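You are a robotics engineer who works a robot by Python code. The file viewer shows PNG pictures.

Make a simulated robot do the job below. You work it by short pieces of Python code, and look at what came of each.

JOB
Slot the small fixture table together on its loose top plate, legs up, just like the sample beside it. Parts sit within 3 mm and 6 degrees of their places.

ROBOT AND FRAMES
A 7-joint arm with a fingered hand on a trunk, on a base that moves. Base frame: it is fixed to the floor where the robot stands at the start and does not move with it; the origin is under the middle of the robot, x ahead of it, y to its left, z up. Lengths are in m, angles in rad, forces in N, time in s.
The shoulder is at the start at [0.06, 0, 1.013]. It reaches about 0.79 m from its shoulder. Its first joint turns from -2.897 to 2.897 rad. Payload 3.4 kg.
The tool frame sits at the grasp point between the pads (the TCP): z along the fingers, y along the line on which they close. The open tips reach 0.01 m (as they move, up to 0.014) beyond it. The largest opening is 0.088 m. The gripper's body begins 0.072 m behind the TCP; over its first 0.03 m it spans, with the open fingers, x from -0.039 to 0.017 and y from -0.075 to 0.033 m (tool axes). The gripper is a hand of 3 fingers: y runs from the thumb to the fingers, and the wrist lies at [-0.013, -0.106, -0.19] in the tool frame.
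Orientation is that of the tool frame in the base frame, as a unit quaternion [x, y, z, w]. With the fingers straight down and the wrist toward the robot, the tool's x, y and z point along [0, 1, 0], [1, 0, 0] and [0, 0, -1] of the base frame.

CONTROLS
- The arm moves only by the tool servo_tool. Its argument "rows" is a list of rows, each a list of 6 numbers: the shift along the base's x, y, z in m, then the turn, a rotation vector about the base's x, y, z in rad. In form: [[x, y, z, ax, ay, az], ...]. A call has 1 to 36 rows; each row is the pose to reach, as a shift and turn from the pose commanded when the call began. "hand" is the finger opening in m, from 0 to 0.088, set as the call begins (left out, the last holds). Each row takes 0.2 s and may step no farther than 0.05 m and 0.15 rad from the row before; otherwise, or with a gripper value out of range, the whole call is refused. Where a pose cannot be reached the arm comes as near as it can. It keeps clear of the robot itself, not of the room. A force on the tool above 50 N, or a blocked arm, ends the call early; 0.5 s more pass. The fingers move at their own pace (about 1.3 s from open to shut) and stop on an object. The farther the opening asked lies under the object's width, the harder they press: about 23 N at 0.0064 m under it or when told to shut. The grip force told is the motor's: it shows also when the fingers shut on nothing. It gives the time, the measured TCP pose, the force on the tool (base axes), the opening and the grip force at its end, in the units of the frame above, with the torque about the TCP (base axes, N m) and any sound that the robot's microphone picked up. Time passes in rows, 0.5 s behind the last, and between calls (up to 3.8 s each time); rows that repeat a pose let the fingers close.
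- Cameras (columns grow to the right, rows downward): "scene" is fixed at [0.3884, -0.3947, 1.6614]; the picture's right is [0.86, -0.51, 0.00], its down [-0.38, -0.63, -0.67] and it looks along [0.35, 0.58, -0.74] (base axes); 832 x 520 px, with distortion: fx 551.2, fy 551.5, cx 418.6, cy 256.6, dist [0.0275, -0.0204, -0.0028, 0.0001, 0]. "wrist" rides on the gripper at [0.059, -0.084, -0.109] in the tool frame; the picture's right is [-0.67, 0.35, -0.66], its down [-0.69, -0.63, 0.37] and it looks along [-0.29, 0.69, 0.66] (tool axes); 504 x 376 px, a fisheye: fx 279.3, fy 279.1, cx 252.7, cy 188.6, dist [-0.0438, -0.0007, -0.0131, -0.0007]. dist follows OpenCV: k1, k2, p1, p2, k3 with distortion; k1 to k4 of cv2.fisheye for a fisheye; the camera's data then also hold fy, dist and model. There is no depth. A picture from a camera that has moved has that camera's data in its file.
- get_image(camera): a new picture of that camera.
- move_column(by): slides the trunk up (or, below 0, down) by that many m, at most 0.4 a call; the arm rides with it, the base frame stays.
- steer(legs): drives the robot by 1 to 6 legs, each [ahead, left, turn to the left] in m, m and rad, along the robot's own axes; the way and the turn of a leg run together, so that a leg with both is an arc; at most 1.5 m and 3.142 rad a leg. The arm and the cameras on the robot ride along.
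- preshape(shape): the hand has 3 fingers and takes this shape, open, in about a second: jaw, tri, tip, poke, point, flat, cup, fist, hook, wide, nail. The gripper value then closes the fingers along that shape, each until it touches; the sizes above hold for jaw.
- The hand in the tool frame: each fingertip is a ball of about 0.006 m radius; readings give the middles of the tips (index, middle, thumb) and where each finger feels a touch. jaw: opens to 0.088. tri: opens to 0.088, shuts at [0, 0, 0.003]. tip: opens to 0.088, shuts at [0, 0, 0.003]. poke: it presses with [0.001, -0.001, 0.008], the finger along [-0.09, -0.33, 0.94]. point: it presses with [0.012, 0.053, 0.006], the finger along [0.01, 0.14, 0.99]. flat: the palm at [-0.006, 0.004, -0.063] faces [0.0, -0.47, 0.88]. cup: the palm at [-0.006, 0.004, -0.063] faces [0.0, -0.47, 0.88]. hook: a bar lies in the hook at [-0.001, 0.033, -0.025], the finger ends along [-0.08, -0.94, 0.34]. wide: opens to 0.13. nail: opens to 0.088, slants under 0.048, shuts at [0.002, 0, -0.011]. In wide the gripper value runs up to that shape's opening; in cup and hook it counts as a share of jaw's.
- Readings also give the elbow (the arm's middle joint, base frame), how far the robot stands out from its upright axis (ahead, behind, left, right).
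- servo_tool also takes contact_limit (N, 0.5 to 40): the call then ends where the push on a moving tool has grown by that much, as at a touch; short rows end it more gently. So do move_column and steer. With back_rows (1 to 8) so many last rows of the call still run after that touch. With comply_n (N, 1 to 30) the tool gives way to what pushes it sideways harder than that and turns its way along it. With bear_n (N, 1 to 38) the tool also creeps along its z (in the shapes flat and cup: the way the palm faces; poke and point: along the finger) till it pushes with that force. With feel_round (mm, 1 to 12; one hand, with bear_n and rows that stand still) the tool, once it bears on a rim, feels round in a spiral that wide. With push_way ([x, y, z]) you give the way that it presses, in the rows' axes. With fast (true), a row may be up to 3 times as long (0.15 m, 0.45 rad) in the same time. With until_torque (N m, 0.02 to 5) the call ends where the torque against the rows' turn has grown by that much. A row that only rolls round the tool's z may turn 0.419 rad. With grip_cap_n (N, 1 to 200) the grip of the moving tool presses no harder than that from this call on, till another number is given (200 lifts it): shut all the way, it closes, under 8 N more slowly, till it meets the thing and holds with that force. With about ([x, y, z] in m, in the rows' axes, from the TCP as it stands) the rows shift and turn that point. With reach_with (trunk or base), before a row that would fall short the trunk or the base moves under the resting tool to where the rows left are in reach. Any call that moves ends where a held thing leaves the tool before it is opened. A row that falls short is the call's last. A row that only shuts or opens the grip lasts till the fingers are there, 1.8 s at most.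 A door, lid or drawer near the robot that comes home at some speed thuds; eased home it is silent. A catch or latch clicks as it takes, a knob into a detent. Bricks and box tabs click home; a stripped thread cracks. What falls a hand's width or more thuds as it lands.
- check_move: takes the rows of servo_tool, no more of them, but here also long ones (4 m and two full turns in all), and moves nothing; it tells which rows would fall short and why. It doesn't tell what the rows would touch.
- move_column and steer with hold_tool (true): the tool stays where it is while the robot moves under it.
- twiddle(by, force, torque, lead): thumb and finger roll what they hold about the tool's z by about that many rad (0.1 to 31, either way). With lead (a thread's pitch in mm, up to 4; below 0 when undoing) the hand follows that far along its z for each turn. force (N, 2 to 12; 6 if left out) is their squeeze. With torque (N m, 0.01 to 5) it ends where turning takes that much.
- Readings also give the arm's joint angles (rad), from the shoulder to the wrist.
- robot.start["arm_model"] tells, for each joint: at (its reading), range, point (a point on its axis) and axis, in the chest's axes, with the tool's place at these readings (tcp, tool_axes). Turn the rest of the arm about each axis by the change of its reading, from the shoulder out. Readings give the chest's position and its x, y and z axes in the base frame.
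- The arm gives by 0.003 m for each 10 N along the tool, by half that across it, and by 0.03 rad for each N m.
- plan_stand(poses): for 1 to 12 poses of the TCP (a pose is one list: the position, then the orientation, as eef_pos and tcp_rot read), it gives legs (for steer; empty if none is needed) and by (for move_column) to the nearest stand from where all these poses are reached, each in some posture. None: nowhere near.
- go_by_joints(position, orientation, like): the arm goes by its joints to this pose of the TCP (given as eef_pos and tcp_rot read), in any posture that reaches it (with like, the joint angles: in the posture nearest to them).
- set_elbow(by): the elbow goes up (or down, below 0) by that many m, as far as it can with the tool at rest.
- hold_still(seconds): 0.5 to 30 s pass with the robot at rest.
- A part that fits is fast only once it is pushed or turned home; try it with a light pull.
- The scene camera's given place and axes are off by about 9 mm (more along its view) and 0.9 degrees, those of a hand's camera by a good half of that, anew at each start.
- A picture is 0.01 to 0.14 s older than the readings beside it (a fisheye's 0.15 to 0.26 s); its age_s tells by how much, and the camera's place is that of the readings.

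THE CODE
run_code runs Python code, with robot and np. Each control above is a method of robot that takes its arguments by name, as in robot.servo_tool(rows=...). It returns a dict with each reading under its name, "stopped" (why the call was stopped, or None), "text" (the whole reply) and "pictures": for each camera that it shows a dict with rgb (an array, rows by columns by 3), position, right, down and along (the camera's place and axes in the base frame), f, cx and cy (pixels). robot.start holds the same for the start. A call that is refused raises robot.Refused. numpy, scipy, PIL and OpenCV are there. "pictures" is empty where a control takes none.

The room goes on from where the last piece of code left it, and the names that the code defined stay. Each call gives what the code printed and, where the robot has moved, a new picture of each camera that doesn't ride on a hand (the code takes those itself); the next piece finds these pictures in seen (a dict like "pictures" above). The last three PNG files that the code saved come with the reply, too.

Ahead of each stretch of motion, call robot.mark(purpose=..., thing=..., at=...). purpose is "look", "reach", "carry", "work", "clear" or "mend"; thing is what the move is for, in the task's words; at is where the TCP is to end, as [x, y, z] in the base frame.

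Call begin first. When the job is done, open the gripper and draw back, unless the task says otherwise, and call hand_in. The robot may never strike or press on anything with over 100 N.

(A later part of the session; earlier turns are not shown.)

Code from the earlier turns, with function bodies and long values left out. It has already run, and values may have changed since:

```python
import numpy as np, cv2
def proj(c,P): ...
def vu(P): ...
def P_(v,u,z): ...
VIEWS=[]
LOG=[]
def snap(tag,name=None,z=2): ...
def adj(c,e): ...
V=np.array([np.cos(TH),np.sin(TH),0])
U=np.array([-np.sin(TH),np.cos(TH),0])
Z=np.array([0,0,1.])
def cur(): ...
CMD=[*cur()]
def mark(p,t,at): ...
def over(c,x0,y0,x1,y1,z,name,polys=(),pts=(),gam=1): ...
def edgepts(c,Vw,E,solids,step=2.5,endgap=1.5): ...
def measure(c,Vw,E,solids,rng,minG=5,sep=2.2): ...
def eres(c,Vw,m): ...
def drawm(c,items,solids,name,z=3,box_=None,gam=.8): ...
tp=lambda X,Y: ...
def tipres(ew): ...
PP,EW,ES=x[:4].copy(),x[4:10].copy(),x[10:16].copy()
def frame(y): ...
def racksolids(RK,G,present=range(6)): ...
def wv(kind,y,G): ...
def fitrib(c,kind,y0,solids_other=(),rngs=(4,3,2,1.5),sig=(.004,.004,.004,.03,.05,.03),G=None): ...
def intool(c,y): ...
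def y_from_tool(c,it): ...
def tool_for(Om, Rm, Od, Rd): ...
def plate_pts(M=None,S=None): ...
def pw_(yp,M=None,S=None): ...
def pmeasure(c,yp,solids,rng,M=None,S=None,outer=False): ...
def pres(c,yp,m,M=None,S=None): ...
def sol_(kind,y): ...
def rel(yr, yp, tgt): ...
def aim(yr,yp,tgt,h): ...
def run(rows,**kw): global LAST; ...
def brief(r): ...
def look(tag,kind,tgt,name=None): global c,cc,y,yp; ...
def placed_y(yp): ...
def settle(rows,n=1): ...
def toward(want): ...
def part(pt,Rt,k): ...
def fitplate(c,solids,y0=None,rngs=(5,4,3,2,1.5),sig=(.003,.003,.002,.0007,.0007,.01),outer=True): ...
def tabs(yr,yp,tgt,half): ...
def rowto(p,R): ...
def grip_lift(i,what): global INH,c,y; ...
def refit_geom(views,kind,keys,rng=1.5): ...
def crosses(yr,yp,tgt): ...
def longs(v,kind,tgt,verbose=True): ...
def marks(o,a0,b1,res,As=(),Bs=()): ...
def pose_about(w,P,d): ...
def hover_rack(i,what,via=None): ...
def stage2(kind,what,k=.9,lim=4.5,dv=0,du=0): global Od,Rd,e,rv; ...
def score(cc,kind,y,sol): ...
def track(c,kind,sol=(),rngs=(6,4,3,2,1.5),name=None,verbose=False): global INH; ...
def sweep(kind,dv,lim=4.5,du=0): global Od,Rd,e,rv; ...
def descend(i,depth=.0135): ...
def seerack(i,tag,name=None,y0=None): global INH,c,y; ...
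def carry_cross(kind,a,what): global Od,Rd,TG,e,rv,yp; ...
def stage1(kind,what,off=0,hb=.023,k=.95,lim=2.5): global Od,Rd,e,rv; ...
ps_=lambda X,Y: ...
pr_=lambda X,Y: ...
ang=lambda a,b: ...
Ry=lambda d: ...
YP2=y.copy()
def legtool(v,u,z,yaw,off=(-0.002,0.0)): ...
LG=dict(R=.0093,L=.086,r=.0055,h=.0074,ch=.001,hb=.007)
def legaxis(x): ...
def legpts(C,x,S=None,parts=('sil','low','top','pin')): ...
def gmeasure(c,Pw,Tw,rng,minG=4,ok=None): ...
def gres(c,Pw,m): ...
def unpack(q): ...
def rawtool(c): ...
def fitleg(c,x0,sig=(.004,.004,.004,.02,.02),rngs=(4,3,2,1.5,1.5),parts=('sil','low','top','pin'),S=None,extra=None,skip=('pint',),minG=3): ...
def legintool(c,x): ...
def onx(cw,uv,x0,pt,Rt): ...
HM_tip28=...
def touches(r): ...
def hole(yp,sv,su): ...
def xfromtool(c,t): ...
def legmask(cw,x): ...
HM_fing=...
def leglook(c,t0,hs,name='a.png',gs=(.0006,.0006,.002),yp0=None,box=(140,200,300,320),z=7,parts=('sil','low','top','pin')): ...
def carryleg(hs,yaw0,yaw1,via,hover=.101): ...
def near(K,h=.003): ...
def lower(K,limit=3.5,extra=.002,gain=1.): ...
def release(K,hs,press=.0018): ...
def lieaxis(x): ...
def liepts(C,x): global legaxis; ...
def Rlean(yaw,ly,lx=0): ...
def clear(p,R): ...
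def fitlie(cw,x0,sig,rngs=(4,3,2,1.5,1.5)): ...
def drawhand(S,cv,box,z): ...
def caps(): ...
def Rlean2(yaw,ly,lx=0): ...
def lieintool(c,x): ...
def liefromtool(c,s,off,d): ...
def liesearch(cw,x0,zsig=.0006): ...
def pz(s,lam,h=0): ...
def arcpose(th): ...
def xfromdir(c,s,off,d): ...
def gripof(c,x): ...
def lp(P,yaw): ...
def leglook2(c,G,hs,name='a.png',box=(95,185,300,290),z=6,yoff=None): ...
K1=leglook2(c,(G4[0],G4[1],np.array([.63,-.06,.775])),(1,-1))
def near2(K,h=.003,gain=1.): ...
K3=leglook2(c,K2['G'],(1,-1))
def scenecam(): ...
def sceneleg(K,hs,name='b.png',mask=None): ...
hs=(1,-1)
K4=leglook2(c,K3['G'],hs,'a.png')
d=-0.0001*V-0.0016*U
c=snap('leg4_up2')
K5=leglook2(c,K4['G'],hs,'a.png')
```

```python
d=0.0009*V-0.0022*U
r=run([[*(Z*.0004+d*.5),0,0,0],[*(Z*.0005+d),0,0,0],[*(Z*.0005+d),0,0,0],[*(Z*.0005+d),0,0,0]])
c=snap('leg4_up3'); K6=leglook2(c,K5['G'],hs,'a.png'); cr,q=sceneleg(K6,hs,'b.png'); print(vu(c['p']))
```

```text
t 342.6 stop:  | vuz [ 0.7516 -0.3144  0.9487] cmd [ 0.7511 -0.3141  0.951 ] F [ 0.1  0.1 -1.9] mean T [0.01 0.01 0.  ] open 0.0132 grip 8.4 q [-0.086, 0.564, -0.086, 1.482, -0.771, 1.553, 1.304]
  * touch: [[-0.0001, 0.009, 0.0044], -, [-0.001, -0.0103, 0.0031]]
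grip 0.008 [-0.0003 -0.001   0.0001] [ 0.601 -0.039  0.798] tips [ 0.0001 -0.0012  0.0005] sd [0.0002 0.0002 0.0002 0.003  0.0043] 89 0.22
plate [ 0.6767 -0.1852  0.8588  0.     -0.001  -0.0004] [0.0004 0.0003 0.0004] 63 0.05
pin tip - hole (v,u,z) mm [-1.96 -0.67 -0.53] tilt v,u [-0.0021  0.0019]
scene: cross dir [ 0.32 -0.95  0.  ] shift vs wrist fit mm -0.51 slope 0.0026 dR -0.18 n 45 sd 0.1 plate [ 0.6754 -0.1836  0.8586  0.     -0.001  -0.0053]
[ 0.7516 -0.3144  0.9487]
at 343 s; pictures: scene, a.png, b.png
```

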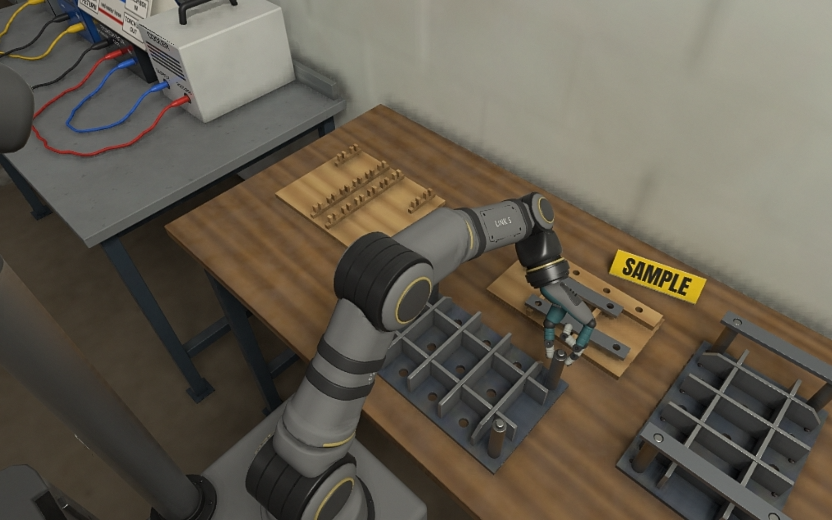

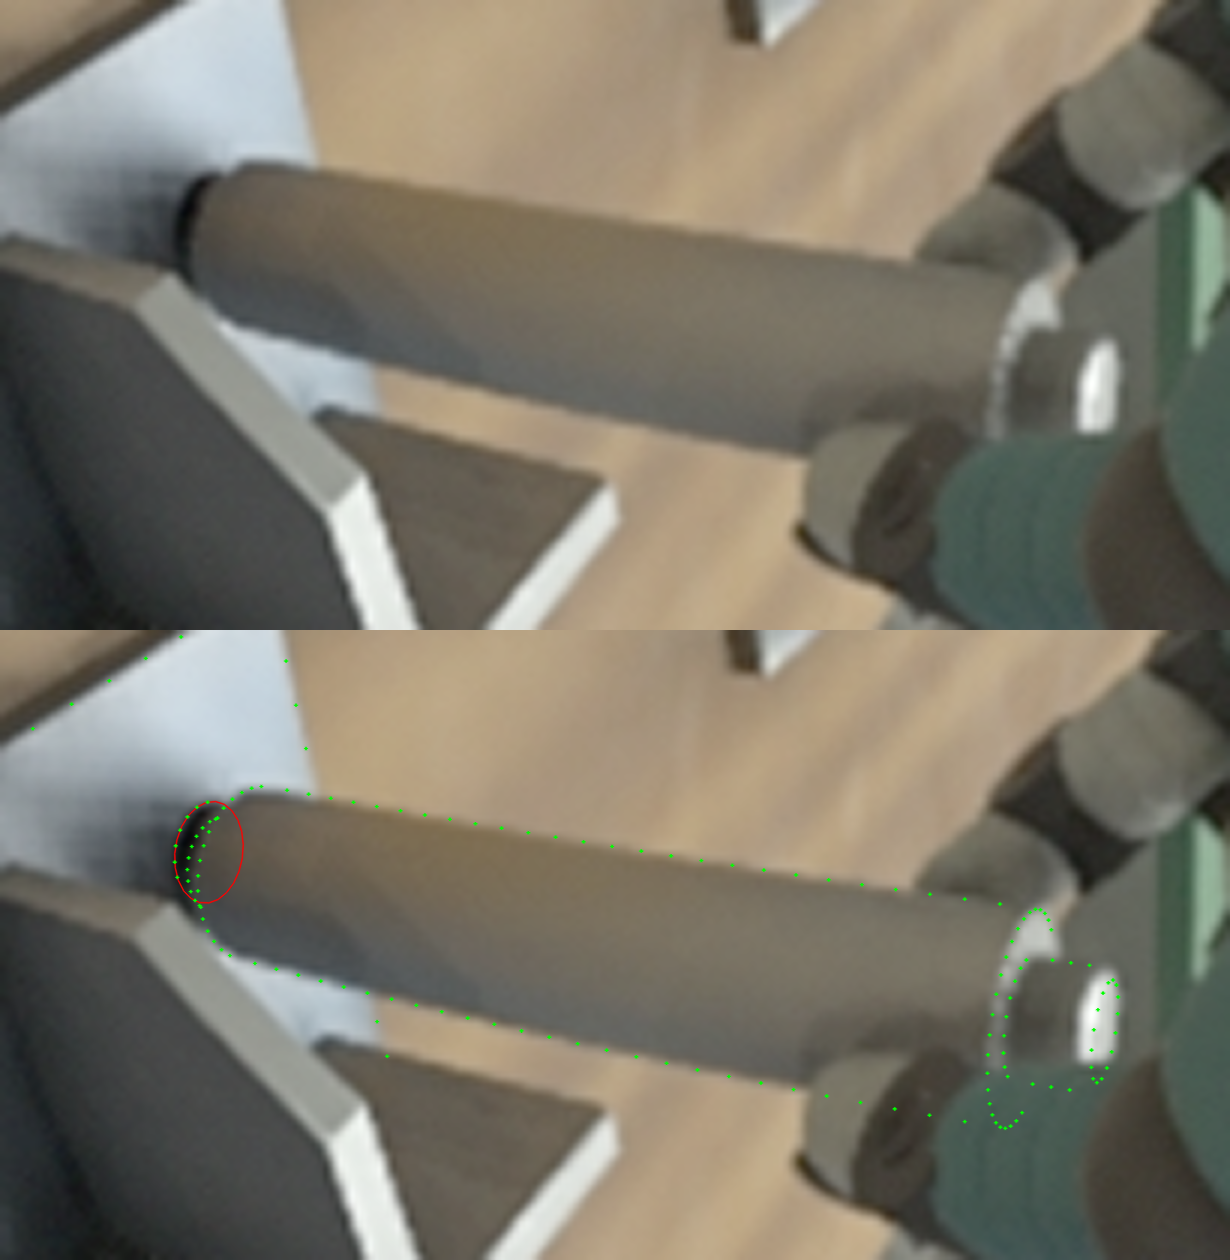

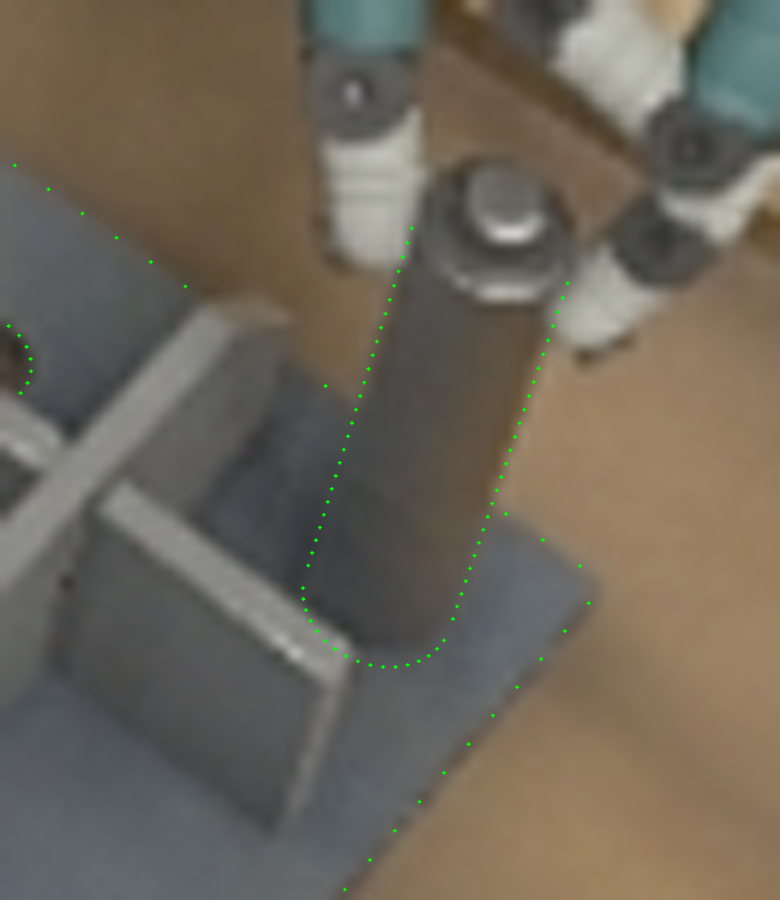

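```python
d=0.0011*V
r=run([[*(d*.5),0,0,0],[*(d),0,0,0],[*(d),0,0,0]])
c=snap('leg4_up4'); K7=leglook2(c,K6['G'],hs,'a.png'); cr,q=sceneleg(K7,hs,None); print(vu(c['p']))
```

```text
t 343.7 stop:  | vuz [ 0.7532 -0.3143  0.9488] cmd [ 0.7522 -0.3141  0.951 ] F [ 0.4 -0.1 -2.1]  T [-0.01  0.   -0.04] open 0.0133 grip 8.5 q [-0.086, 0.565, -0.086, 1.478, -0.771, 1.553, 1.304]
  * touch: [[0.001, 0.0093, 0.0033], -, [0.0009, -0.0113, 0.0027]]
grip 0.0076 [ 0.0001 -0.0011 -0.0001] [ 0.607 -0.023  0.795] tips [ 0.0012 -0.001   0.0001] sd [0.0001 0.0002 0.0002 0.0031 0.0044] 89 0.19
plate [ 0.6751 -0.1838  0.8596  0.     -0.001  -0.0015] [0.0003 0.0003 0.0004] 63 0.05
pin tip - hole (v,u,z) mm [ 0.5  -2.35 -0.64] tilt v,u [-0.0118  0.016 ]
scene: cross dir [ 0.32 -0.95  0.  ] shift vs wrist fit mm -1.0 slope -0.0028 dR -0.11 n 46 sd 0.11 plate [ 0.6754 -0.1839  0.8586  0.     -0.001  -0.0054]
[ 0.7532 -0.3143  0.9488]
at 344 s; pictures: scene, a.png
```

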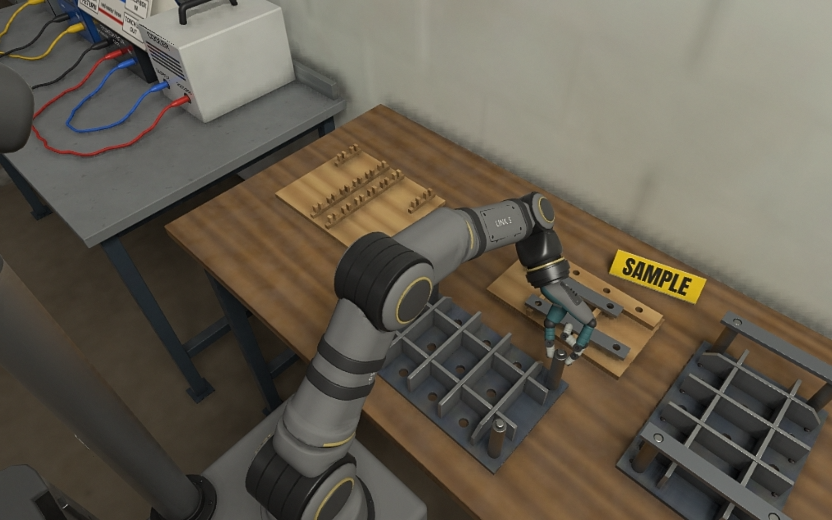

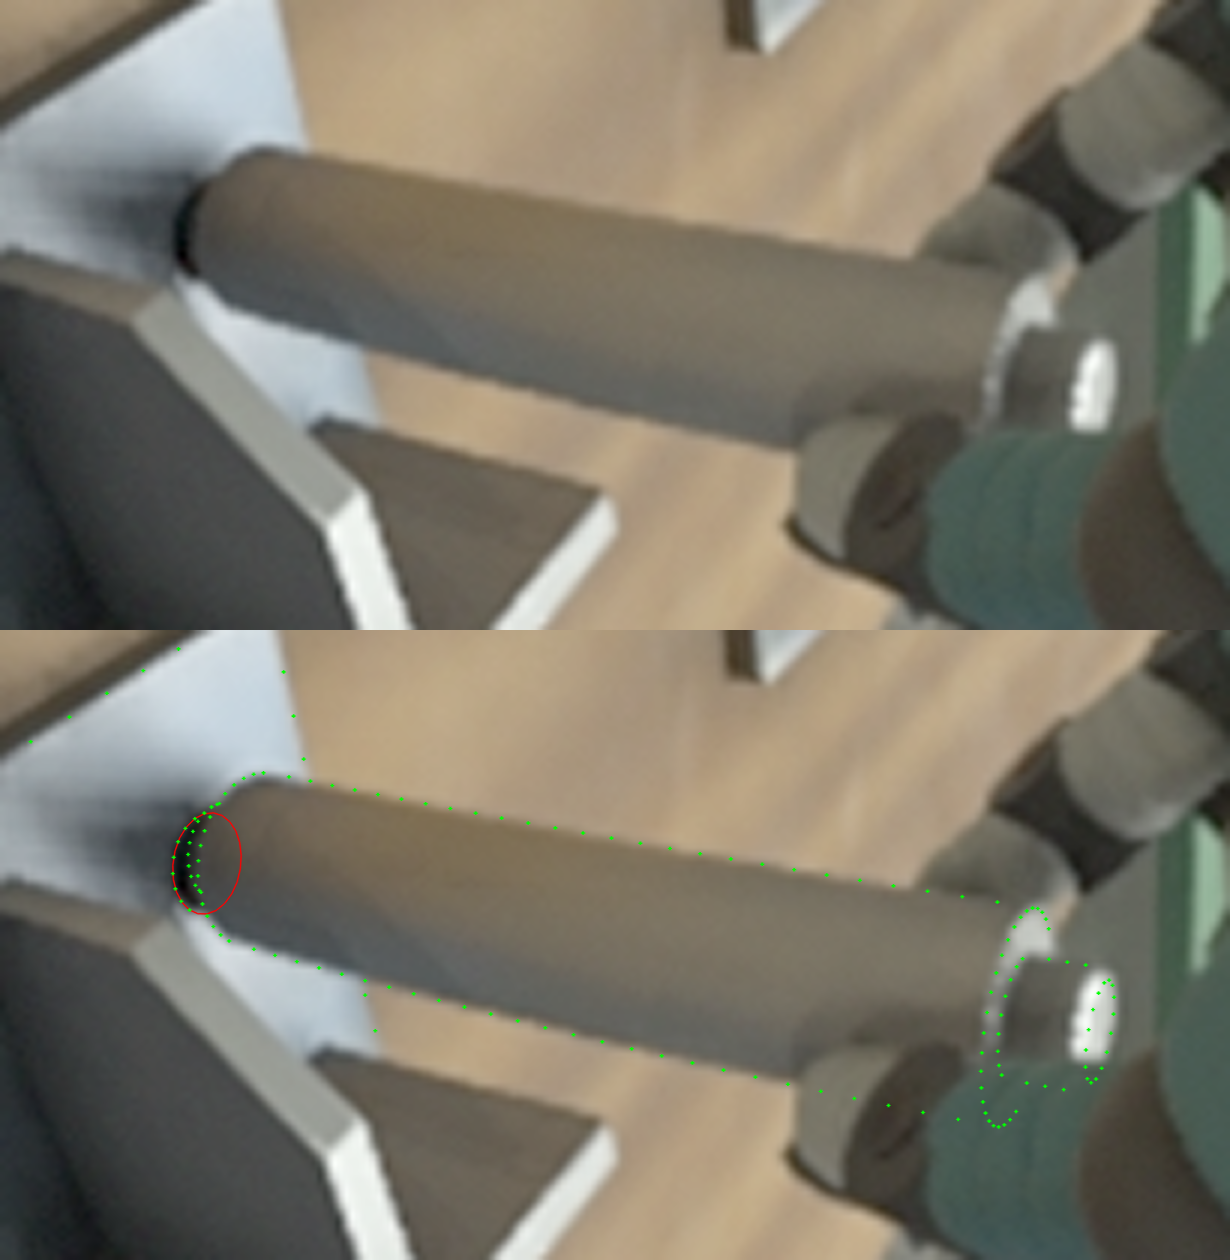

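```python
for i in range(3):
    c=snap('leg4_up5'); print(c.get('age_s')); K8=leglook2(c,K7['G'],hs,'a.png')
cr,q=sceneleg(K8,hs,None)
```

```text
0.233
grip 0.0076 [ 0.     -0.0011 -0.0001] [ 0.607 -0.023  0.794] tips [ 0.0012 -0.001   0.0001] sd [0.0002 0.0002 0.0002 0.0032 0.0044] 89 0.21
plate [ 0.675  -0.1839  0.8596  0.     -0.001  -0.0011] [0.0003 0.0003 0.0004] 63 0.05
pin tip - hole (v,u,z) mm [ 0.47 -2.38 -0.65] tilt v,u [-0.0121  0.0159]
0.233
grip 0.0077 [ 0.0001 -0.0011 -0.0001] [ 0.606 -0.022  0.795] tips [ 0.0012 -0.001   0.0001] sd [0.0001 0.0002 0.0002 0.0031 0.0042] 89 0.17
plate [ 0.6751 -0.1838  0.8596  0.     -0.001  -0.0016] [0.0003 0.0003 0.0004] 63 0.05
pin tip - hole (v,u,z) mm [ 0.44 -2.43 -0.63] tilt v,u [-0.0111  0.0169]
0.233
grip 0.0076 [ 0.    -0.001 -0.   ] [ 0.607 -0.023  0.795] tips [ 0.0012 -0.001   0.0001] sd [0.0001 0.0002 0.0002 0.0031 0.0043] 89 0.19
plate [ 0.675  -0.1839  0.8596  0.     -0.001  -0.001 ] [0.0003 0.0003 0.0004] 63 0.05
pin tip - hole (v,u,z) mm [ 0.45 -2.37 -0.64] tilt v,u [-0.0119  0.0155]
scene: cross dir [ 0.32 -0.95  0.  ] shift vs wrist fit mm -0.93 slope -0.0024 dR -0.14 n 46 sd 0.11 plate [ 0.6754 -0.1838  0.8586  0.     -0.001  -0.0057]
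at 344 s; pictures: a.png
```

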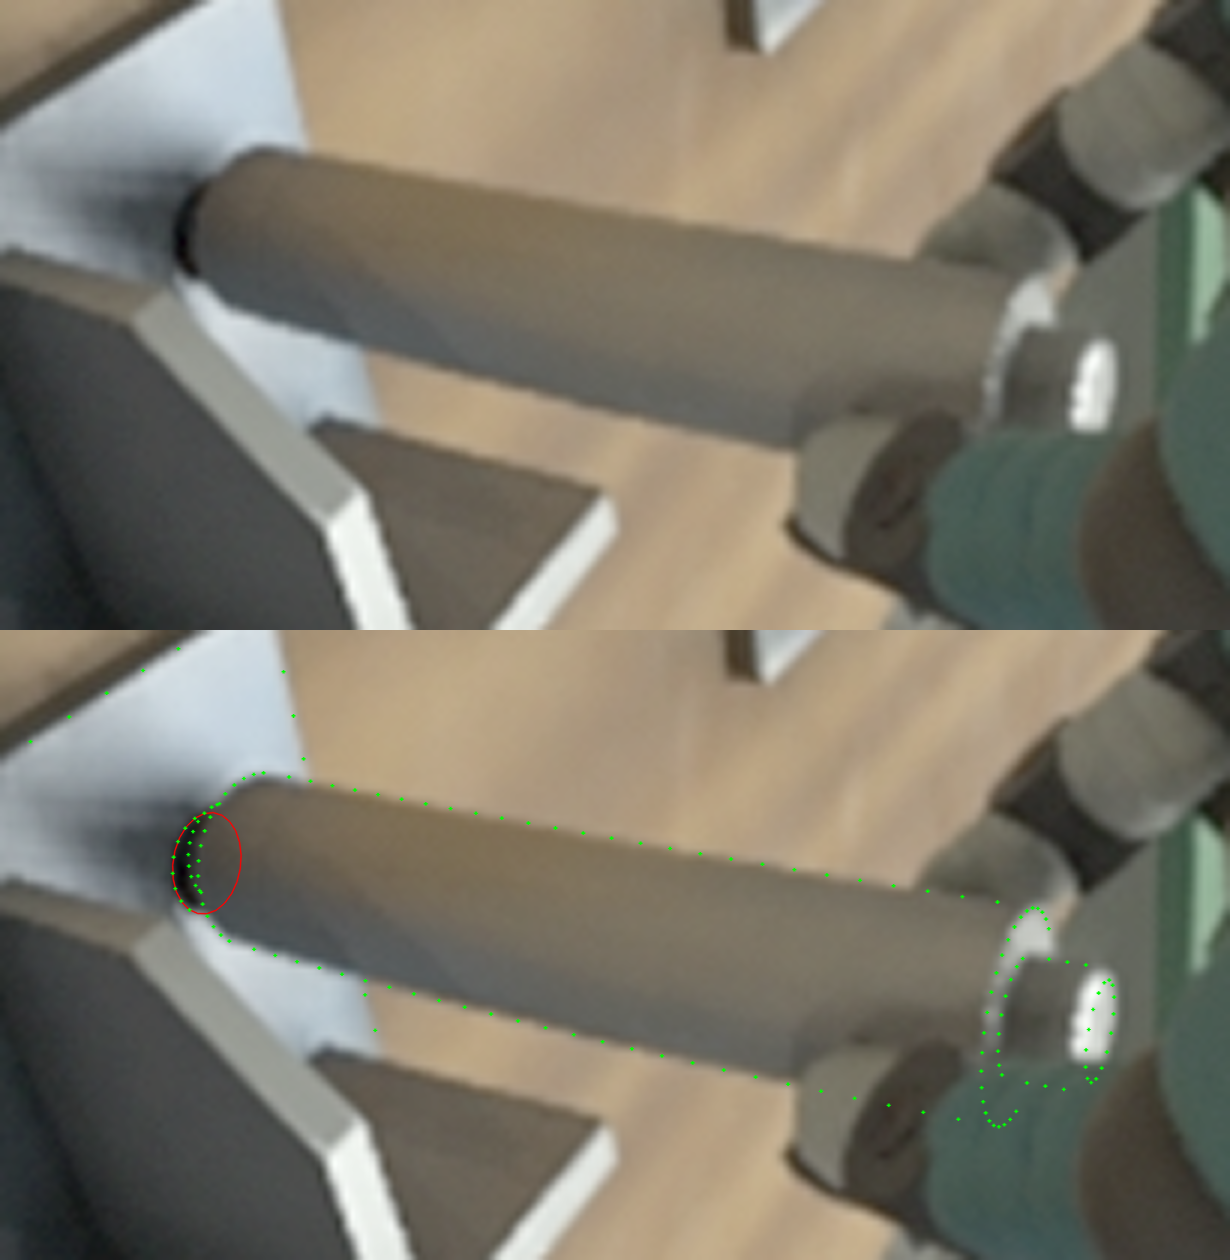

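```python
import io,contextlib
G=K1['G']
for c in VIEWS[-14:]:
    if not c['tag'].startswith(('leg4','rim','fall4_90')): continue
    with contextlib.redirect_stdout(io.StringIO()):
        try: KK=leglook2(c,G,hs,'t.png')
        except Exception as e: KK=None
    if KK is None: continue
    G=KK['G']; e=vu(KK['tip']-KK['H'])*1000; cw_=adj(c,EW)
    print(c['tag'],'G',round(G[0],4),np.round(G[2],3),'tip px',np.round(proj(cw_,KK['tip'])[0],1),'hole px',np.round(proj(cw_,KK['H'])[0],1),'cw %.2f h %.2f z %.2f q %.2f'%(.8*e[0]-.6*e[1],.6*e[0]+.8*e[1],e[2],.73*e[2]-.68*(.6*e[0]+.8*e[1])),np.round(vu(c['p']),4))
import os; os.remove('t.png')
```

```text
numpy/_core/fromnumeric.py:3860: RuntimeWarning: Mean of empty slice.
  return _methods._mean(a, axis=axis, dtype=dtype,
numpy/_core/_methods.py:144: RuntimeWarning: invalid value encountered in scalar divide
  ret = ret.dtype.type(ret / rcount)
fall4_90 G 0.008 [ 0.624 -0.002  0.781] tip px [131.8 216.4] hole px [183.  462.4] cw -129.45 h 407.00 z -5.64 q -280.88 [0.8889 0.0942 0.9451]
leg4_over G 0.0084 [ 0.604 -0.048  0.796] tip px [129.3 222.9] hole px [122.3 211.9] cw -6.02 h 2.32 z 11.76 q 7.01 [ 0.7515 -0.3122  0.9601]
leg4_near G 0.0084 [ 0.605 -0.021  0.796] tip px [131.8 220.2] hole px [126.  221.1] cw 1.54 h -0.86 z 4.59 q 3.94 [ 0.7514 -0.3144  0.952 ]
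leg4_in G 0.0091 [ 0.611 -0.022  0.791] tip px [132.3 220. ] hole px [132.8 221.6] cw 1.03 h 0.16 z -0.61 q -0.55 [ 0.7519 -0.3121  0.9474]
leg4_up G 0.0084 [ 0.605 -0.019  0.796] tip px [132.1 220.2] hole px [131.9 221.1] cw 0.62 h -0.36 z -0.28 q 0.04 [ 0.7502 -0.3111  0.9487]
leg4_in2 G 0.0085 [ 0.613 -0.018  0.79 ] tip px [131.8 220. ] hole px [133.1 219. ] cw -0.88 h 0.29 z -0.85 q -0.82 [ 0.7507 -0.3105  0.9481]
rim2 G 0.0085 [ 0.613 -0.017  0.79 ] tip px [131.8 220. ] hole px [133.2 219. ] cw -0.88 h 0.31 z -0.83 q -0.81 [ 0.7507 -0.3105  0.9481]
leg4_up2 G 0.0078 [ 0.613 -0.033  0.79 ] tip px [129.8 221.6] hole px [131.  218.8] cw -2.11 h -0.10 z -0.76 q -0.49 [ 0.7504 -0.3117  0.9495]
leg4_up3 G 0.008 [ 0.601 -0.039  0.798] tip px [130.2 223.5] hole px [129.4 221.6] cw -1.17 h -1.71 z -0.53 q 0.78 [ 0.7516 -0.3144  0.9487]
leg4_up4 G 0.0076 [ 0.607 -0.023  0.795] tip px [130.4 221. ] hole px [129.1 223.5] cw 1.81 h -1.59 z -0.64 q 0.61 [ 0.7532 -0.3143  0.9488]
leg4_up5 G 0.0076 [ 0.607 -0.023  0.794] tip px [130.4 221. ] hole px [129.1 223.4] cw 1.80 h -1.62 z -0.65 q 0.62 [ 0.7532 -0.3143  0.9488]
leg4_up5 G 0.0077 [ 0.606 -0.022  0.795] tip px [130.5 221.1] hole px [129.1 223.5] cw 1.81 h -1.68 z -0.63 q 0.68 [ 0.7532 -0.3143  0.9488]
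leg4_up5 G 0.0076 [ 0.607 -0.023  0.795] tip px [130.4 221.1] hole px [129.1 223.4] cw 1.78 h -1.63 z -0.64 q 0.64 [ 0.7532 -0.3143  0.9488]
at 344 s; pictures: none, as the robot has not moved
```

```python
CW=.8*V-.6*U; HH=.6*V+.8*U
def quiet(f,*a,**k):
    with contextlib.redirect_stdout(io.StringIO()): return f(*a,**k)
def err4(KK):
    e=(KK['tip']-KK['H'])*1000; cw_=e@CW; h=e@HH; q=.73*e[2]-.68*h
    print('cw %.2f  h(fit+1.1) %.2f z(fit) %.2f q %.2f'%(cw_,h+1.1,e[2],q),np.round(KK['G'][2],3),round(KK['G'][0],4),np.round(KK['x'][3:],3)); return cw_,h+1.1,e[2],q
d=-.0016*CW+.0005*HH
r=run([[*(d*.35),0,0,0],[*(d*.7),0,0,0],[*d,0,0,0],[*d,0,0,0]])
c=snap('leg4_up6'); K9=quiet(leglook2,c,K8['G'],hs,'a.png'); err4(K9); cr,q=sceneleg(K9,hs,None)
```

```text
t 344.6 stop:  | vuz [ 0.7512 -0.3124  0.9494] cmd [ 0.7513 -0.3128  0.951 ] F [-0.1  0.5 -2.4]  T [ 0.   -0.02  0.02] open 0.0131 grip 8.9 q [-0.087, 0.562, -0.086, 1.484, -0.771, 1.555, 1.306]
  * touch: [[0.0, 0.0088, 0.0042], -, [0.0007, -0.0116, 0.0032]]
cw 1.99  h(fit+1.1) -0.46 z(fit) -0.91 q 0.40 [ 0.613 -0.004  0.79 ] 0.0073 [-0.026  0.032]
scene: cross dir [ 0.32 -0.95  0.  ] shift vs wrist fit mm -1.57 slope 0.0044 dR -0.14 n 45 sd 0.12 plate [ 0.6754 -0.1838  0.8586  0.     -0.001  -0.0062]
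at 345 s; pictures: scene, a.png
```

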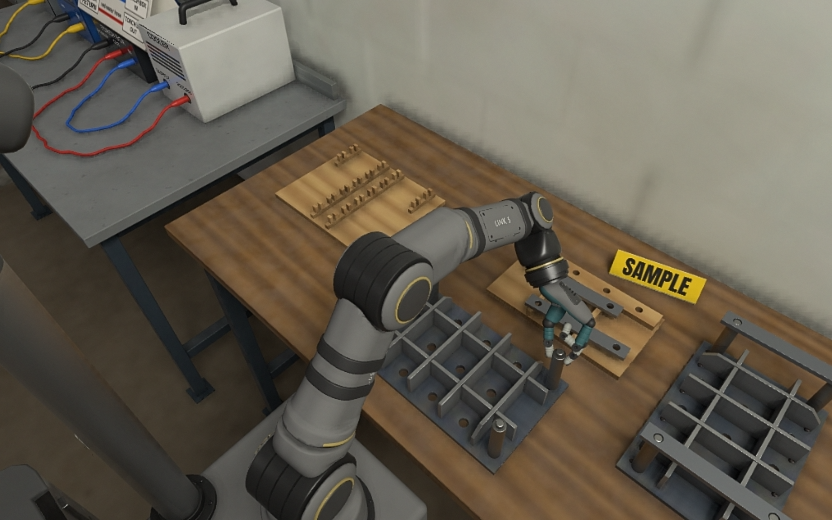

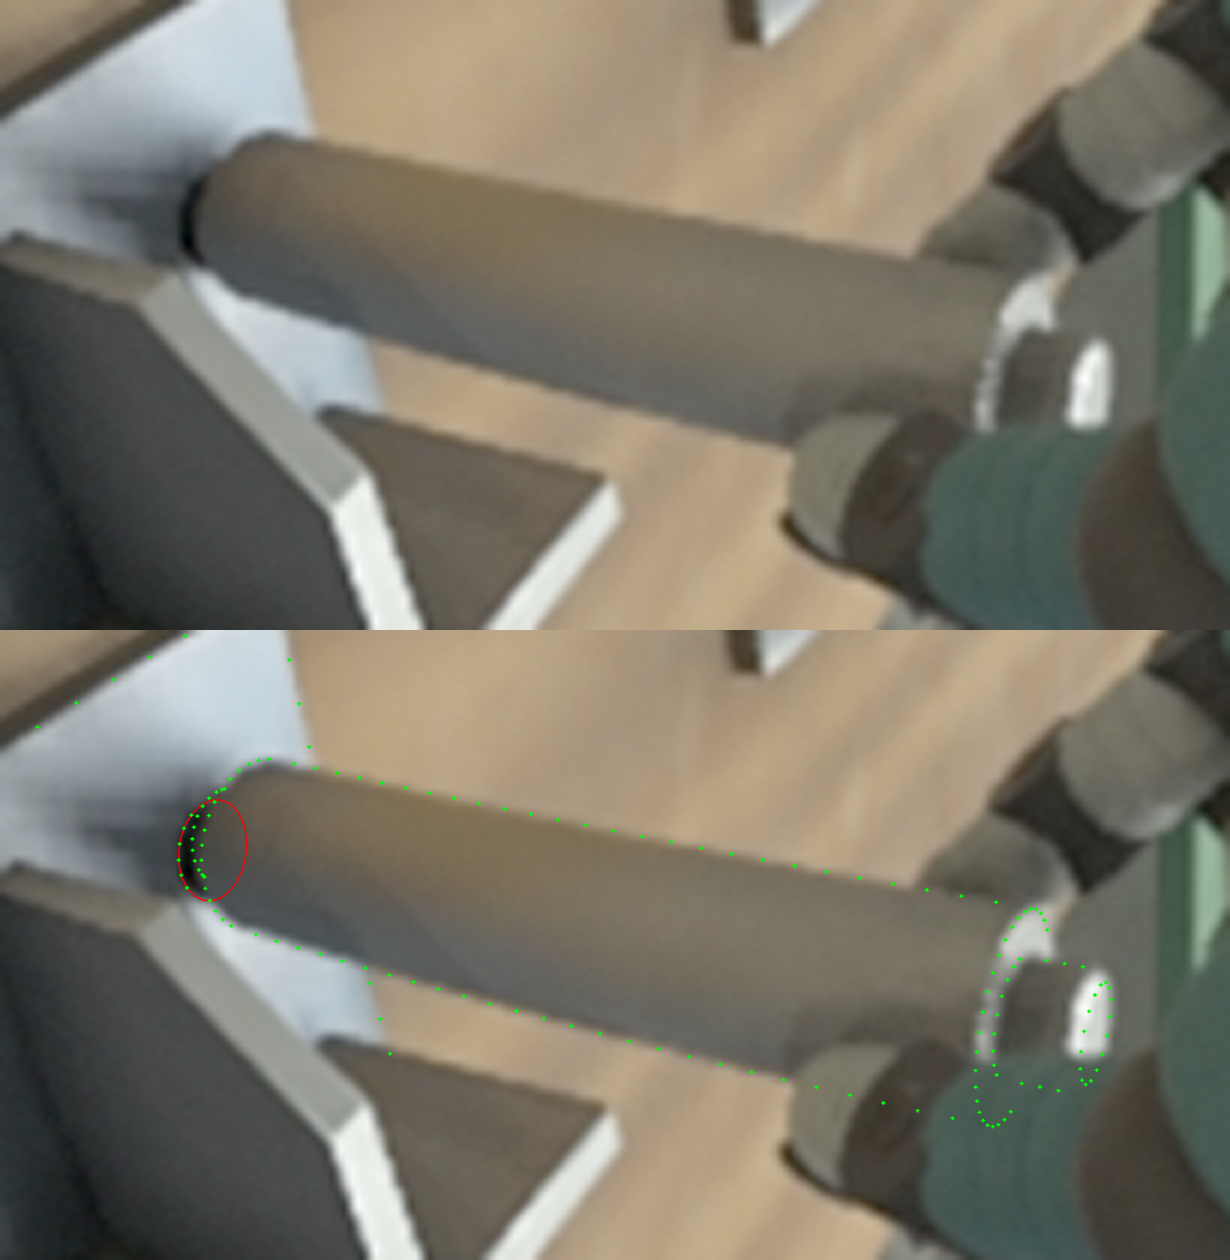

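```python
d=-.0003*CW+.0003*HH
r=run([[*(Z*.001),0,0,0],[*(d+Z*.002),0,0,0],[*(d+Z*.002),0,0,0],[*(d+Z*.002),0,0,0]])
c=snap('leg4_up7'); K10=quiet(leglook2,c,K9['G'],hs,'a.png'); err4(K10); cr,q=sceneleg(K10,hs,None)
```

```text
t 345.5 stop:  | vuz [ 0.751  -0.3124  0.9509] cmd [ 0.7512 -0.3123  0.953 ] F [-0.4 -0.1 -2.1] mean T [-0.03  0.02  0.01] open 0.0154 grip 8.5 q [-0.089, 0.559, -0.086, 1.48, -0.77, 1.56, 1.304]
  * touch: [[-0.0001, 0.0091, 0.0033], -, [0.001, -0.0109, 0.002]]
cw 1.76  h(fit+1.1) -0.90 z(fit) 1.52 q 2.47 [0.605 0.006 0.796] 0.0081 [-0.019  0.043]
scene: cross dir [ 0.32 -0.95  0.  ] shift vs wrist fit mm -1.47 slope 0.0124 dR -0.12 n 45 sd 0.11 plate [ 0.6754 -0.1836  0.8586  0.     -0.001  -0.0051]
at 346 s; pictures: scene, a.png
```

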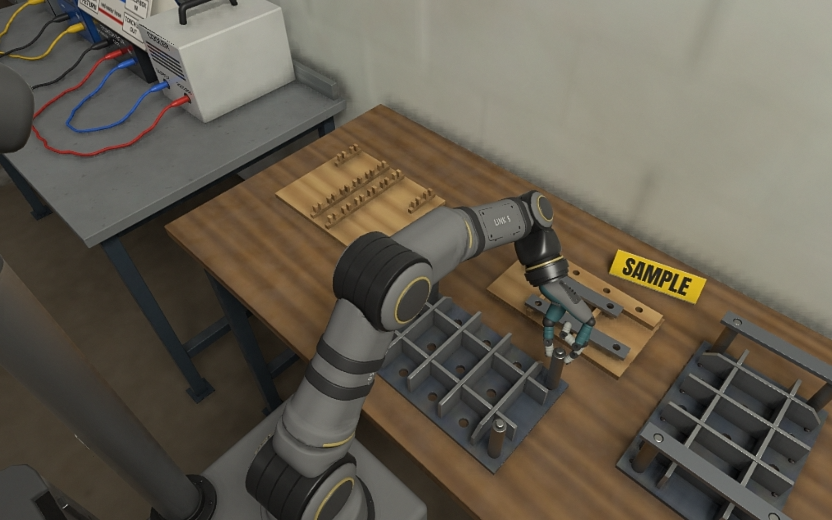

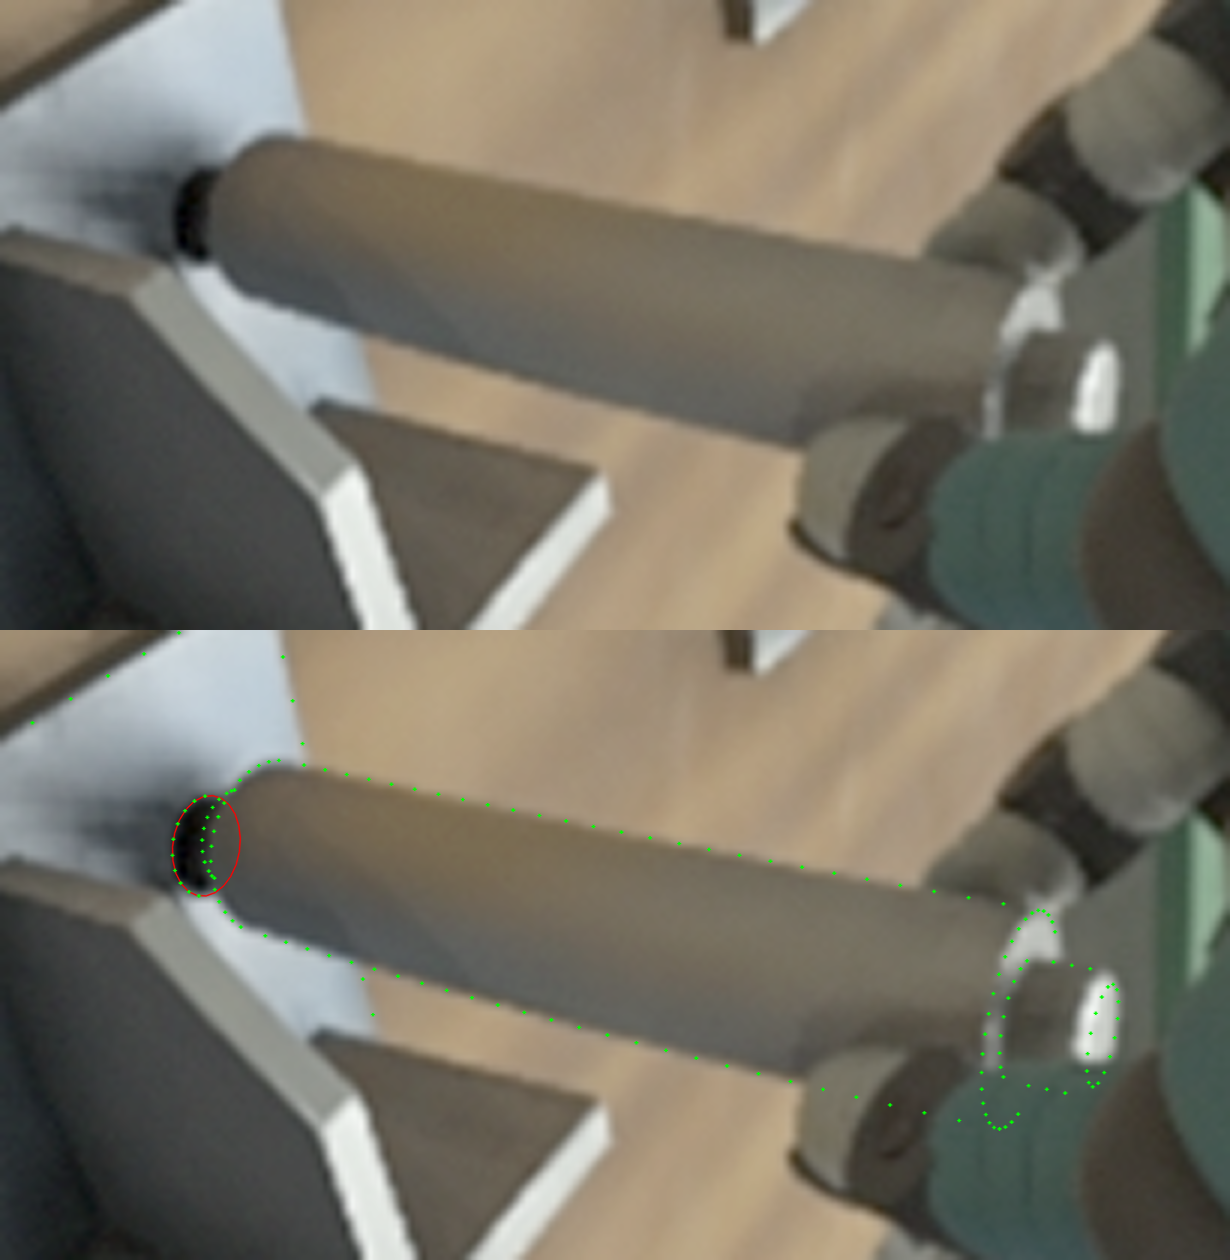

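```python
d=-.0015*CW+.0008*HH
r=run([[*(d*.6-Z*.0002),0,0,0],[*(d-Z*.0005),0,0,0],[*(d-Z*.0005),0,0,0]])
c=snap('leg4_up8'); K11=quiet(leglook2,c,K10['G'],hs,'a.png'); err4(K11); cr,q=sceneleg(K11,hs,None)
```

```text
t 346.6 stop:  | vuz [ 0.7506 -0.3109  0.9504] cmd [ 0.7505 -0.3108  0.9525] F [ 0.2  0.7 -1.3]  T [-0.04  0.02  0.  ] open 0.0154 grip 8.5 q [-0.091, 0.557, -0.084, 1.485, -0.77, 1.559, 1.307]
  * touch: [[0.0001, 0.0086, 0.0027], -, [0.001, -0.0109, 0.0026]]
cw 0.41  h(fit+1.1) -0.42 z(fit) 1.08 q 1.82 [0.607 0.006 0.795] 0.0081 [-0.021  0.043]
scene: cross dir [ 0.32 -0.95  0.  ] shift vs wrist fit mm -1.48 slope 0.0081 dR -0.19 n 45 sd 0.12 plate [ 0.6754 -0.1837  0.8586  0.     -0.001  -0.0061]
at 347 s; pictures: scene, a.png
```

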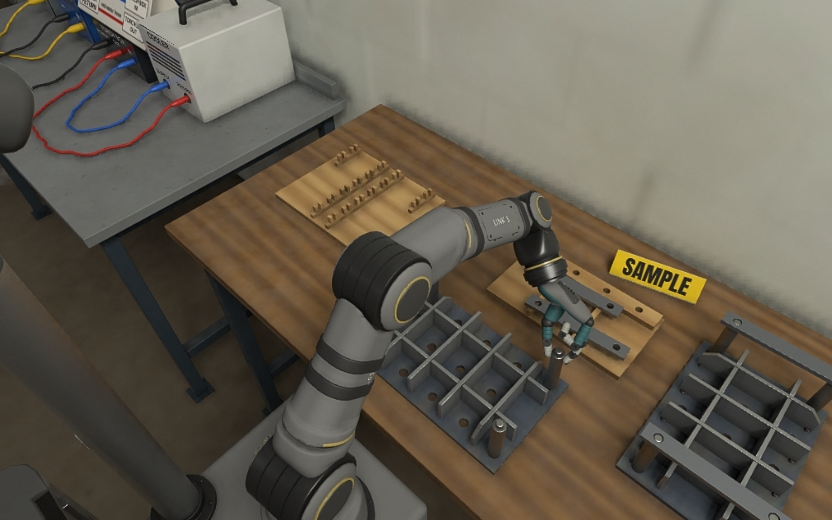

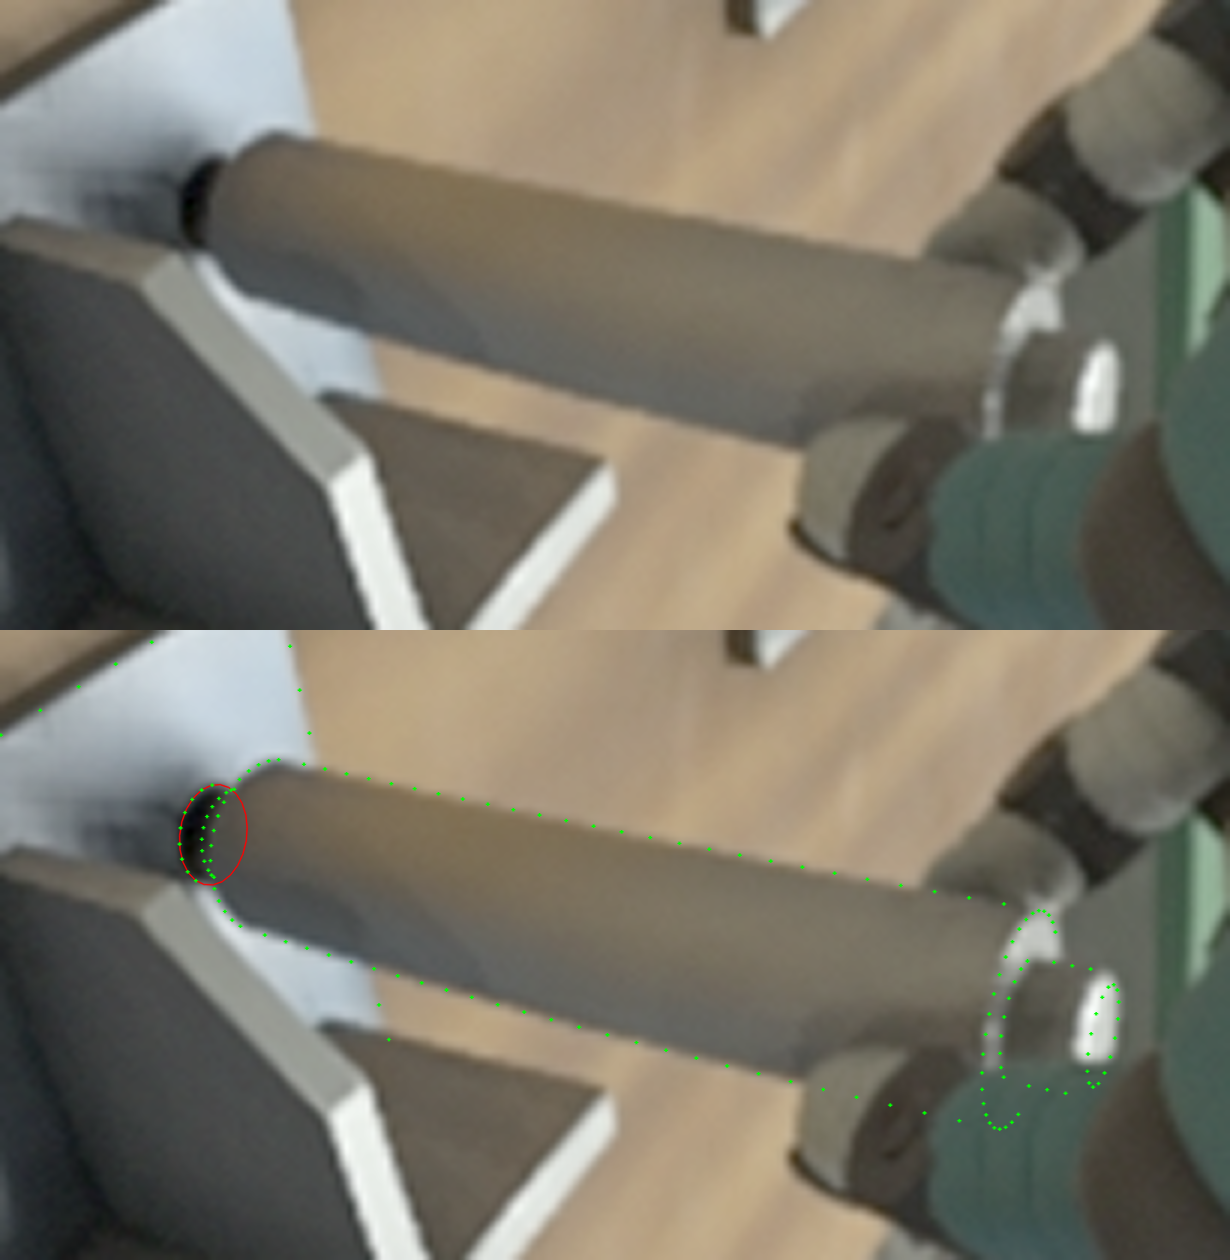

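```python
d=-.0002*CW
zs=[.001,.002,.003,.0045,.006,.0075,.009,.0105]
r=run([[*(d-Z*z),0,0,0] for z in zs],contact_limit=3.5)
c=snap('leg4_in3'); K12=quiet(leglook2,c,K11['G'],hs,'a.png'); err4(K12)
```

```text
t 348.4 stop:  | vuz [ 0.7497 -0.3116  0.9415] cmd [ 0.7503 -0.3107  0.942 ] F [-0.9  0.6  0.4]  T [ 0.01  0.02 -0.01] open 0.0153 grip 9.0 q [-0.093, 0.569, -0.084, 1.501, -0.768, 1.541, 1.326]
  * touch: [[-0.0001, 0.0091, 0.0027], -, [0.0, -0.0108, 0.0022]]
cw 0.22  h(fit+1.1) -0.31 z(fit) -6.48 q -3.77 [0.613 0.006 0.79 ] 0.0079 [-0.03   0.041]
at 348 s; pictures: scene, a.png
```

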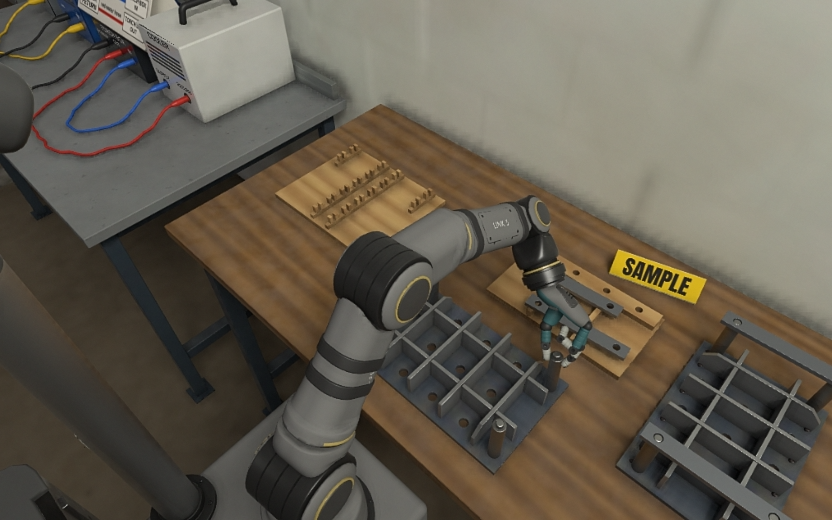

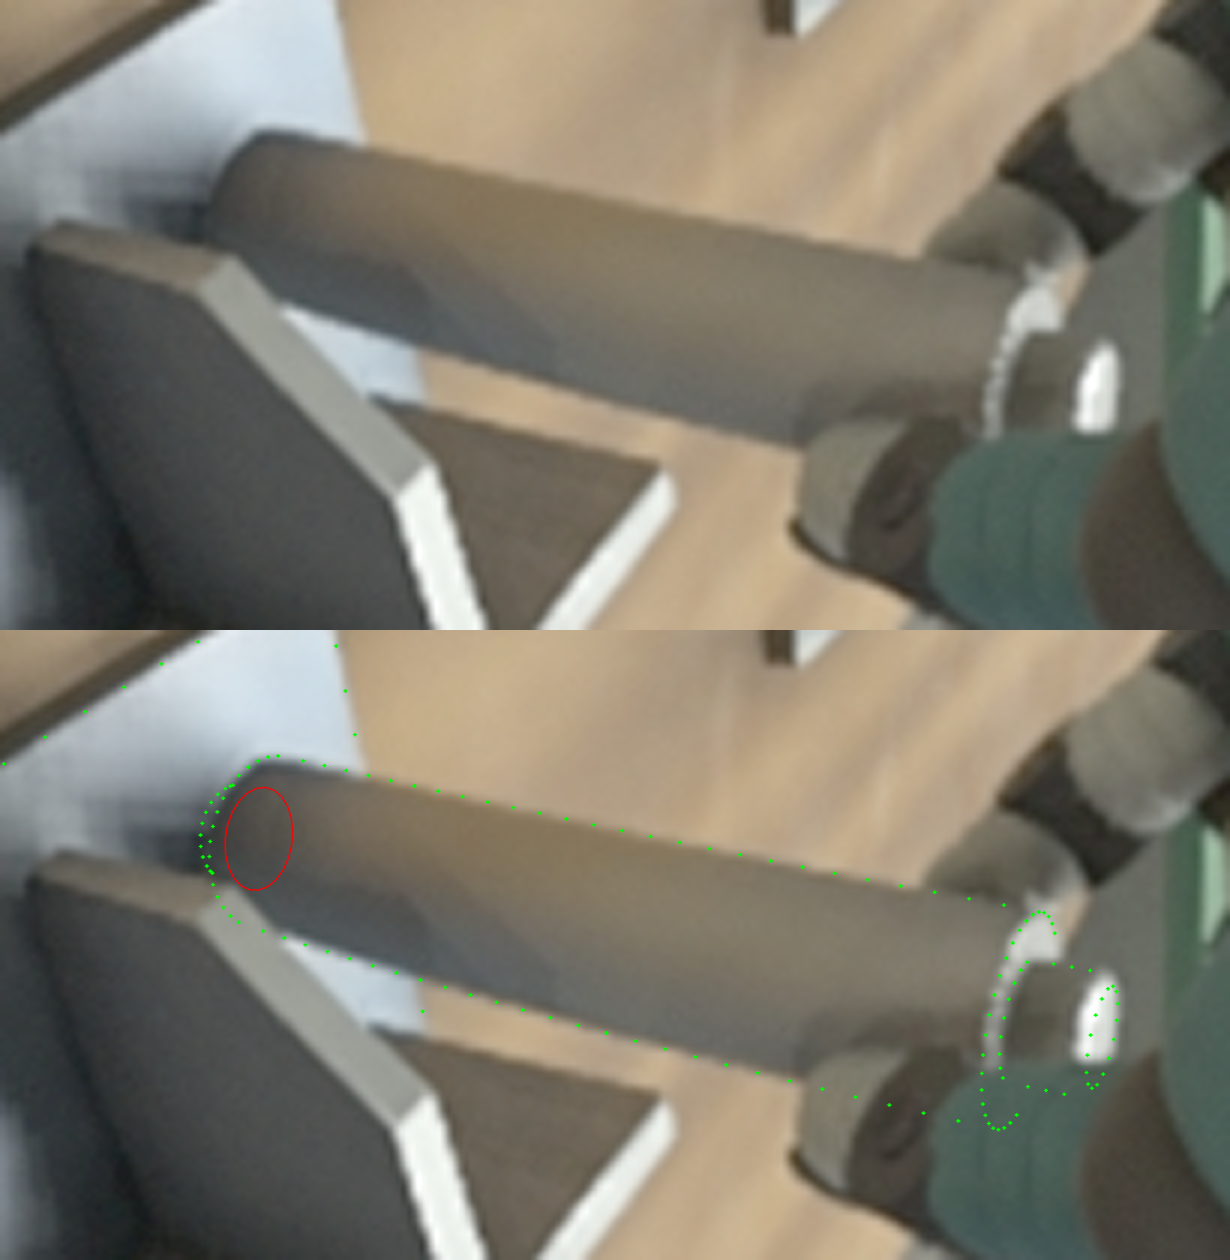

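```python
d=.0020*V-.0027*U
mark('work','leg',CMD[0]+d-Z*.0015)
r=run([[*(d*.5-Z*.0007),0,0,0],[*(d-Z*.0015),0,0,0]],contact_limit=5)
mark('clear','leg',CMD[0]+Z*.04)
r=run([[0]*6]*2,hand=.034); print(r['fingertips'])
c=snap('leg4_open','w.png',2); cw=adj(c,EW); cw['mask']=HM_tip28
x,sd,m,med=fitleg(cw,np.r_[K12['x'][:3],0,0],sig=(.004,.004,.004,.05,.05),rngs=(5,4,3,2,1.5,1.5)); print(np.round(x,4),np.round(sd,4),med)
yp,sdp,mp,medp=fitplate(dict(cw,mask=HM_fing+HM_tip28+[legmask(cw,x)]),[sol_(k,y) for k,y in placed_y(YP2)],YP2,rngs=(6,5,4,3,2,1.5),sig=(.004,.004,.002,.0007,.0007,.01))
print('shoulder - hole',vu(legaxis(x)[0]-hole(yp,*hs))*1000)
_=over(cw,95,185,300,290,6,'a.png',pts=[legpts(cw['position'],x)[0]],gam=.6)
```

```text
t 349.5 stop:  | vuz [ 0.751  -0.3126  0.94  ] cmd [ 0.7523 -0.3134  0.9405] F [ 0.3 -1.   3.5]  T [ 0.01 -0.   -0.05] open 0.0156 grip 8.8 q [-0.089, 0.578, -0.087, 1.489, -0.77, 1.538, 1.323]
  * touch: [[-0.0003, 0.0092, 0.0027], -, [-0.0005, -0.0095, 0.0021]]
t 352.4 stop:  | vuz [ 0.7515 -0.312   0.9405] cmd [ 0.7523 -0.3134  0.9405] F [ 0.  -0.1  0.1] mean T [0.03 0.   0.02] open 0.0329 grip 0.0 q [-0.089, 0.578, -0.087, 1.489, -0.768, 1.541, 1.321]
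[[0.0004, 0.0225, 0.0043], [-0.0069, -0.0027, -0.0398], [-0.0009, -0.0235, 0.0018]]
[ 0.7499 -0.3146  0.8574 -0.0081 -0.007 ] [0.0002 0.0002 0.0002 0.0036 0.0053] 0.15719584283227525
shoulder - hole [-0.5927 -0.5603 -0.597 ]
at 352 s; pictures: scene, w.png, a.png
```

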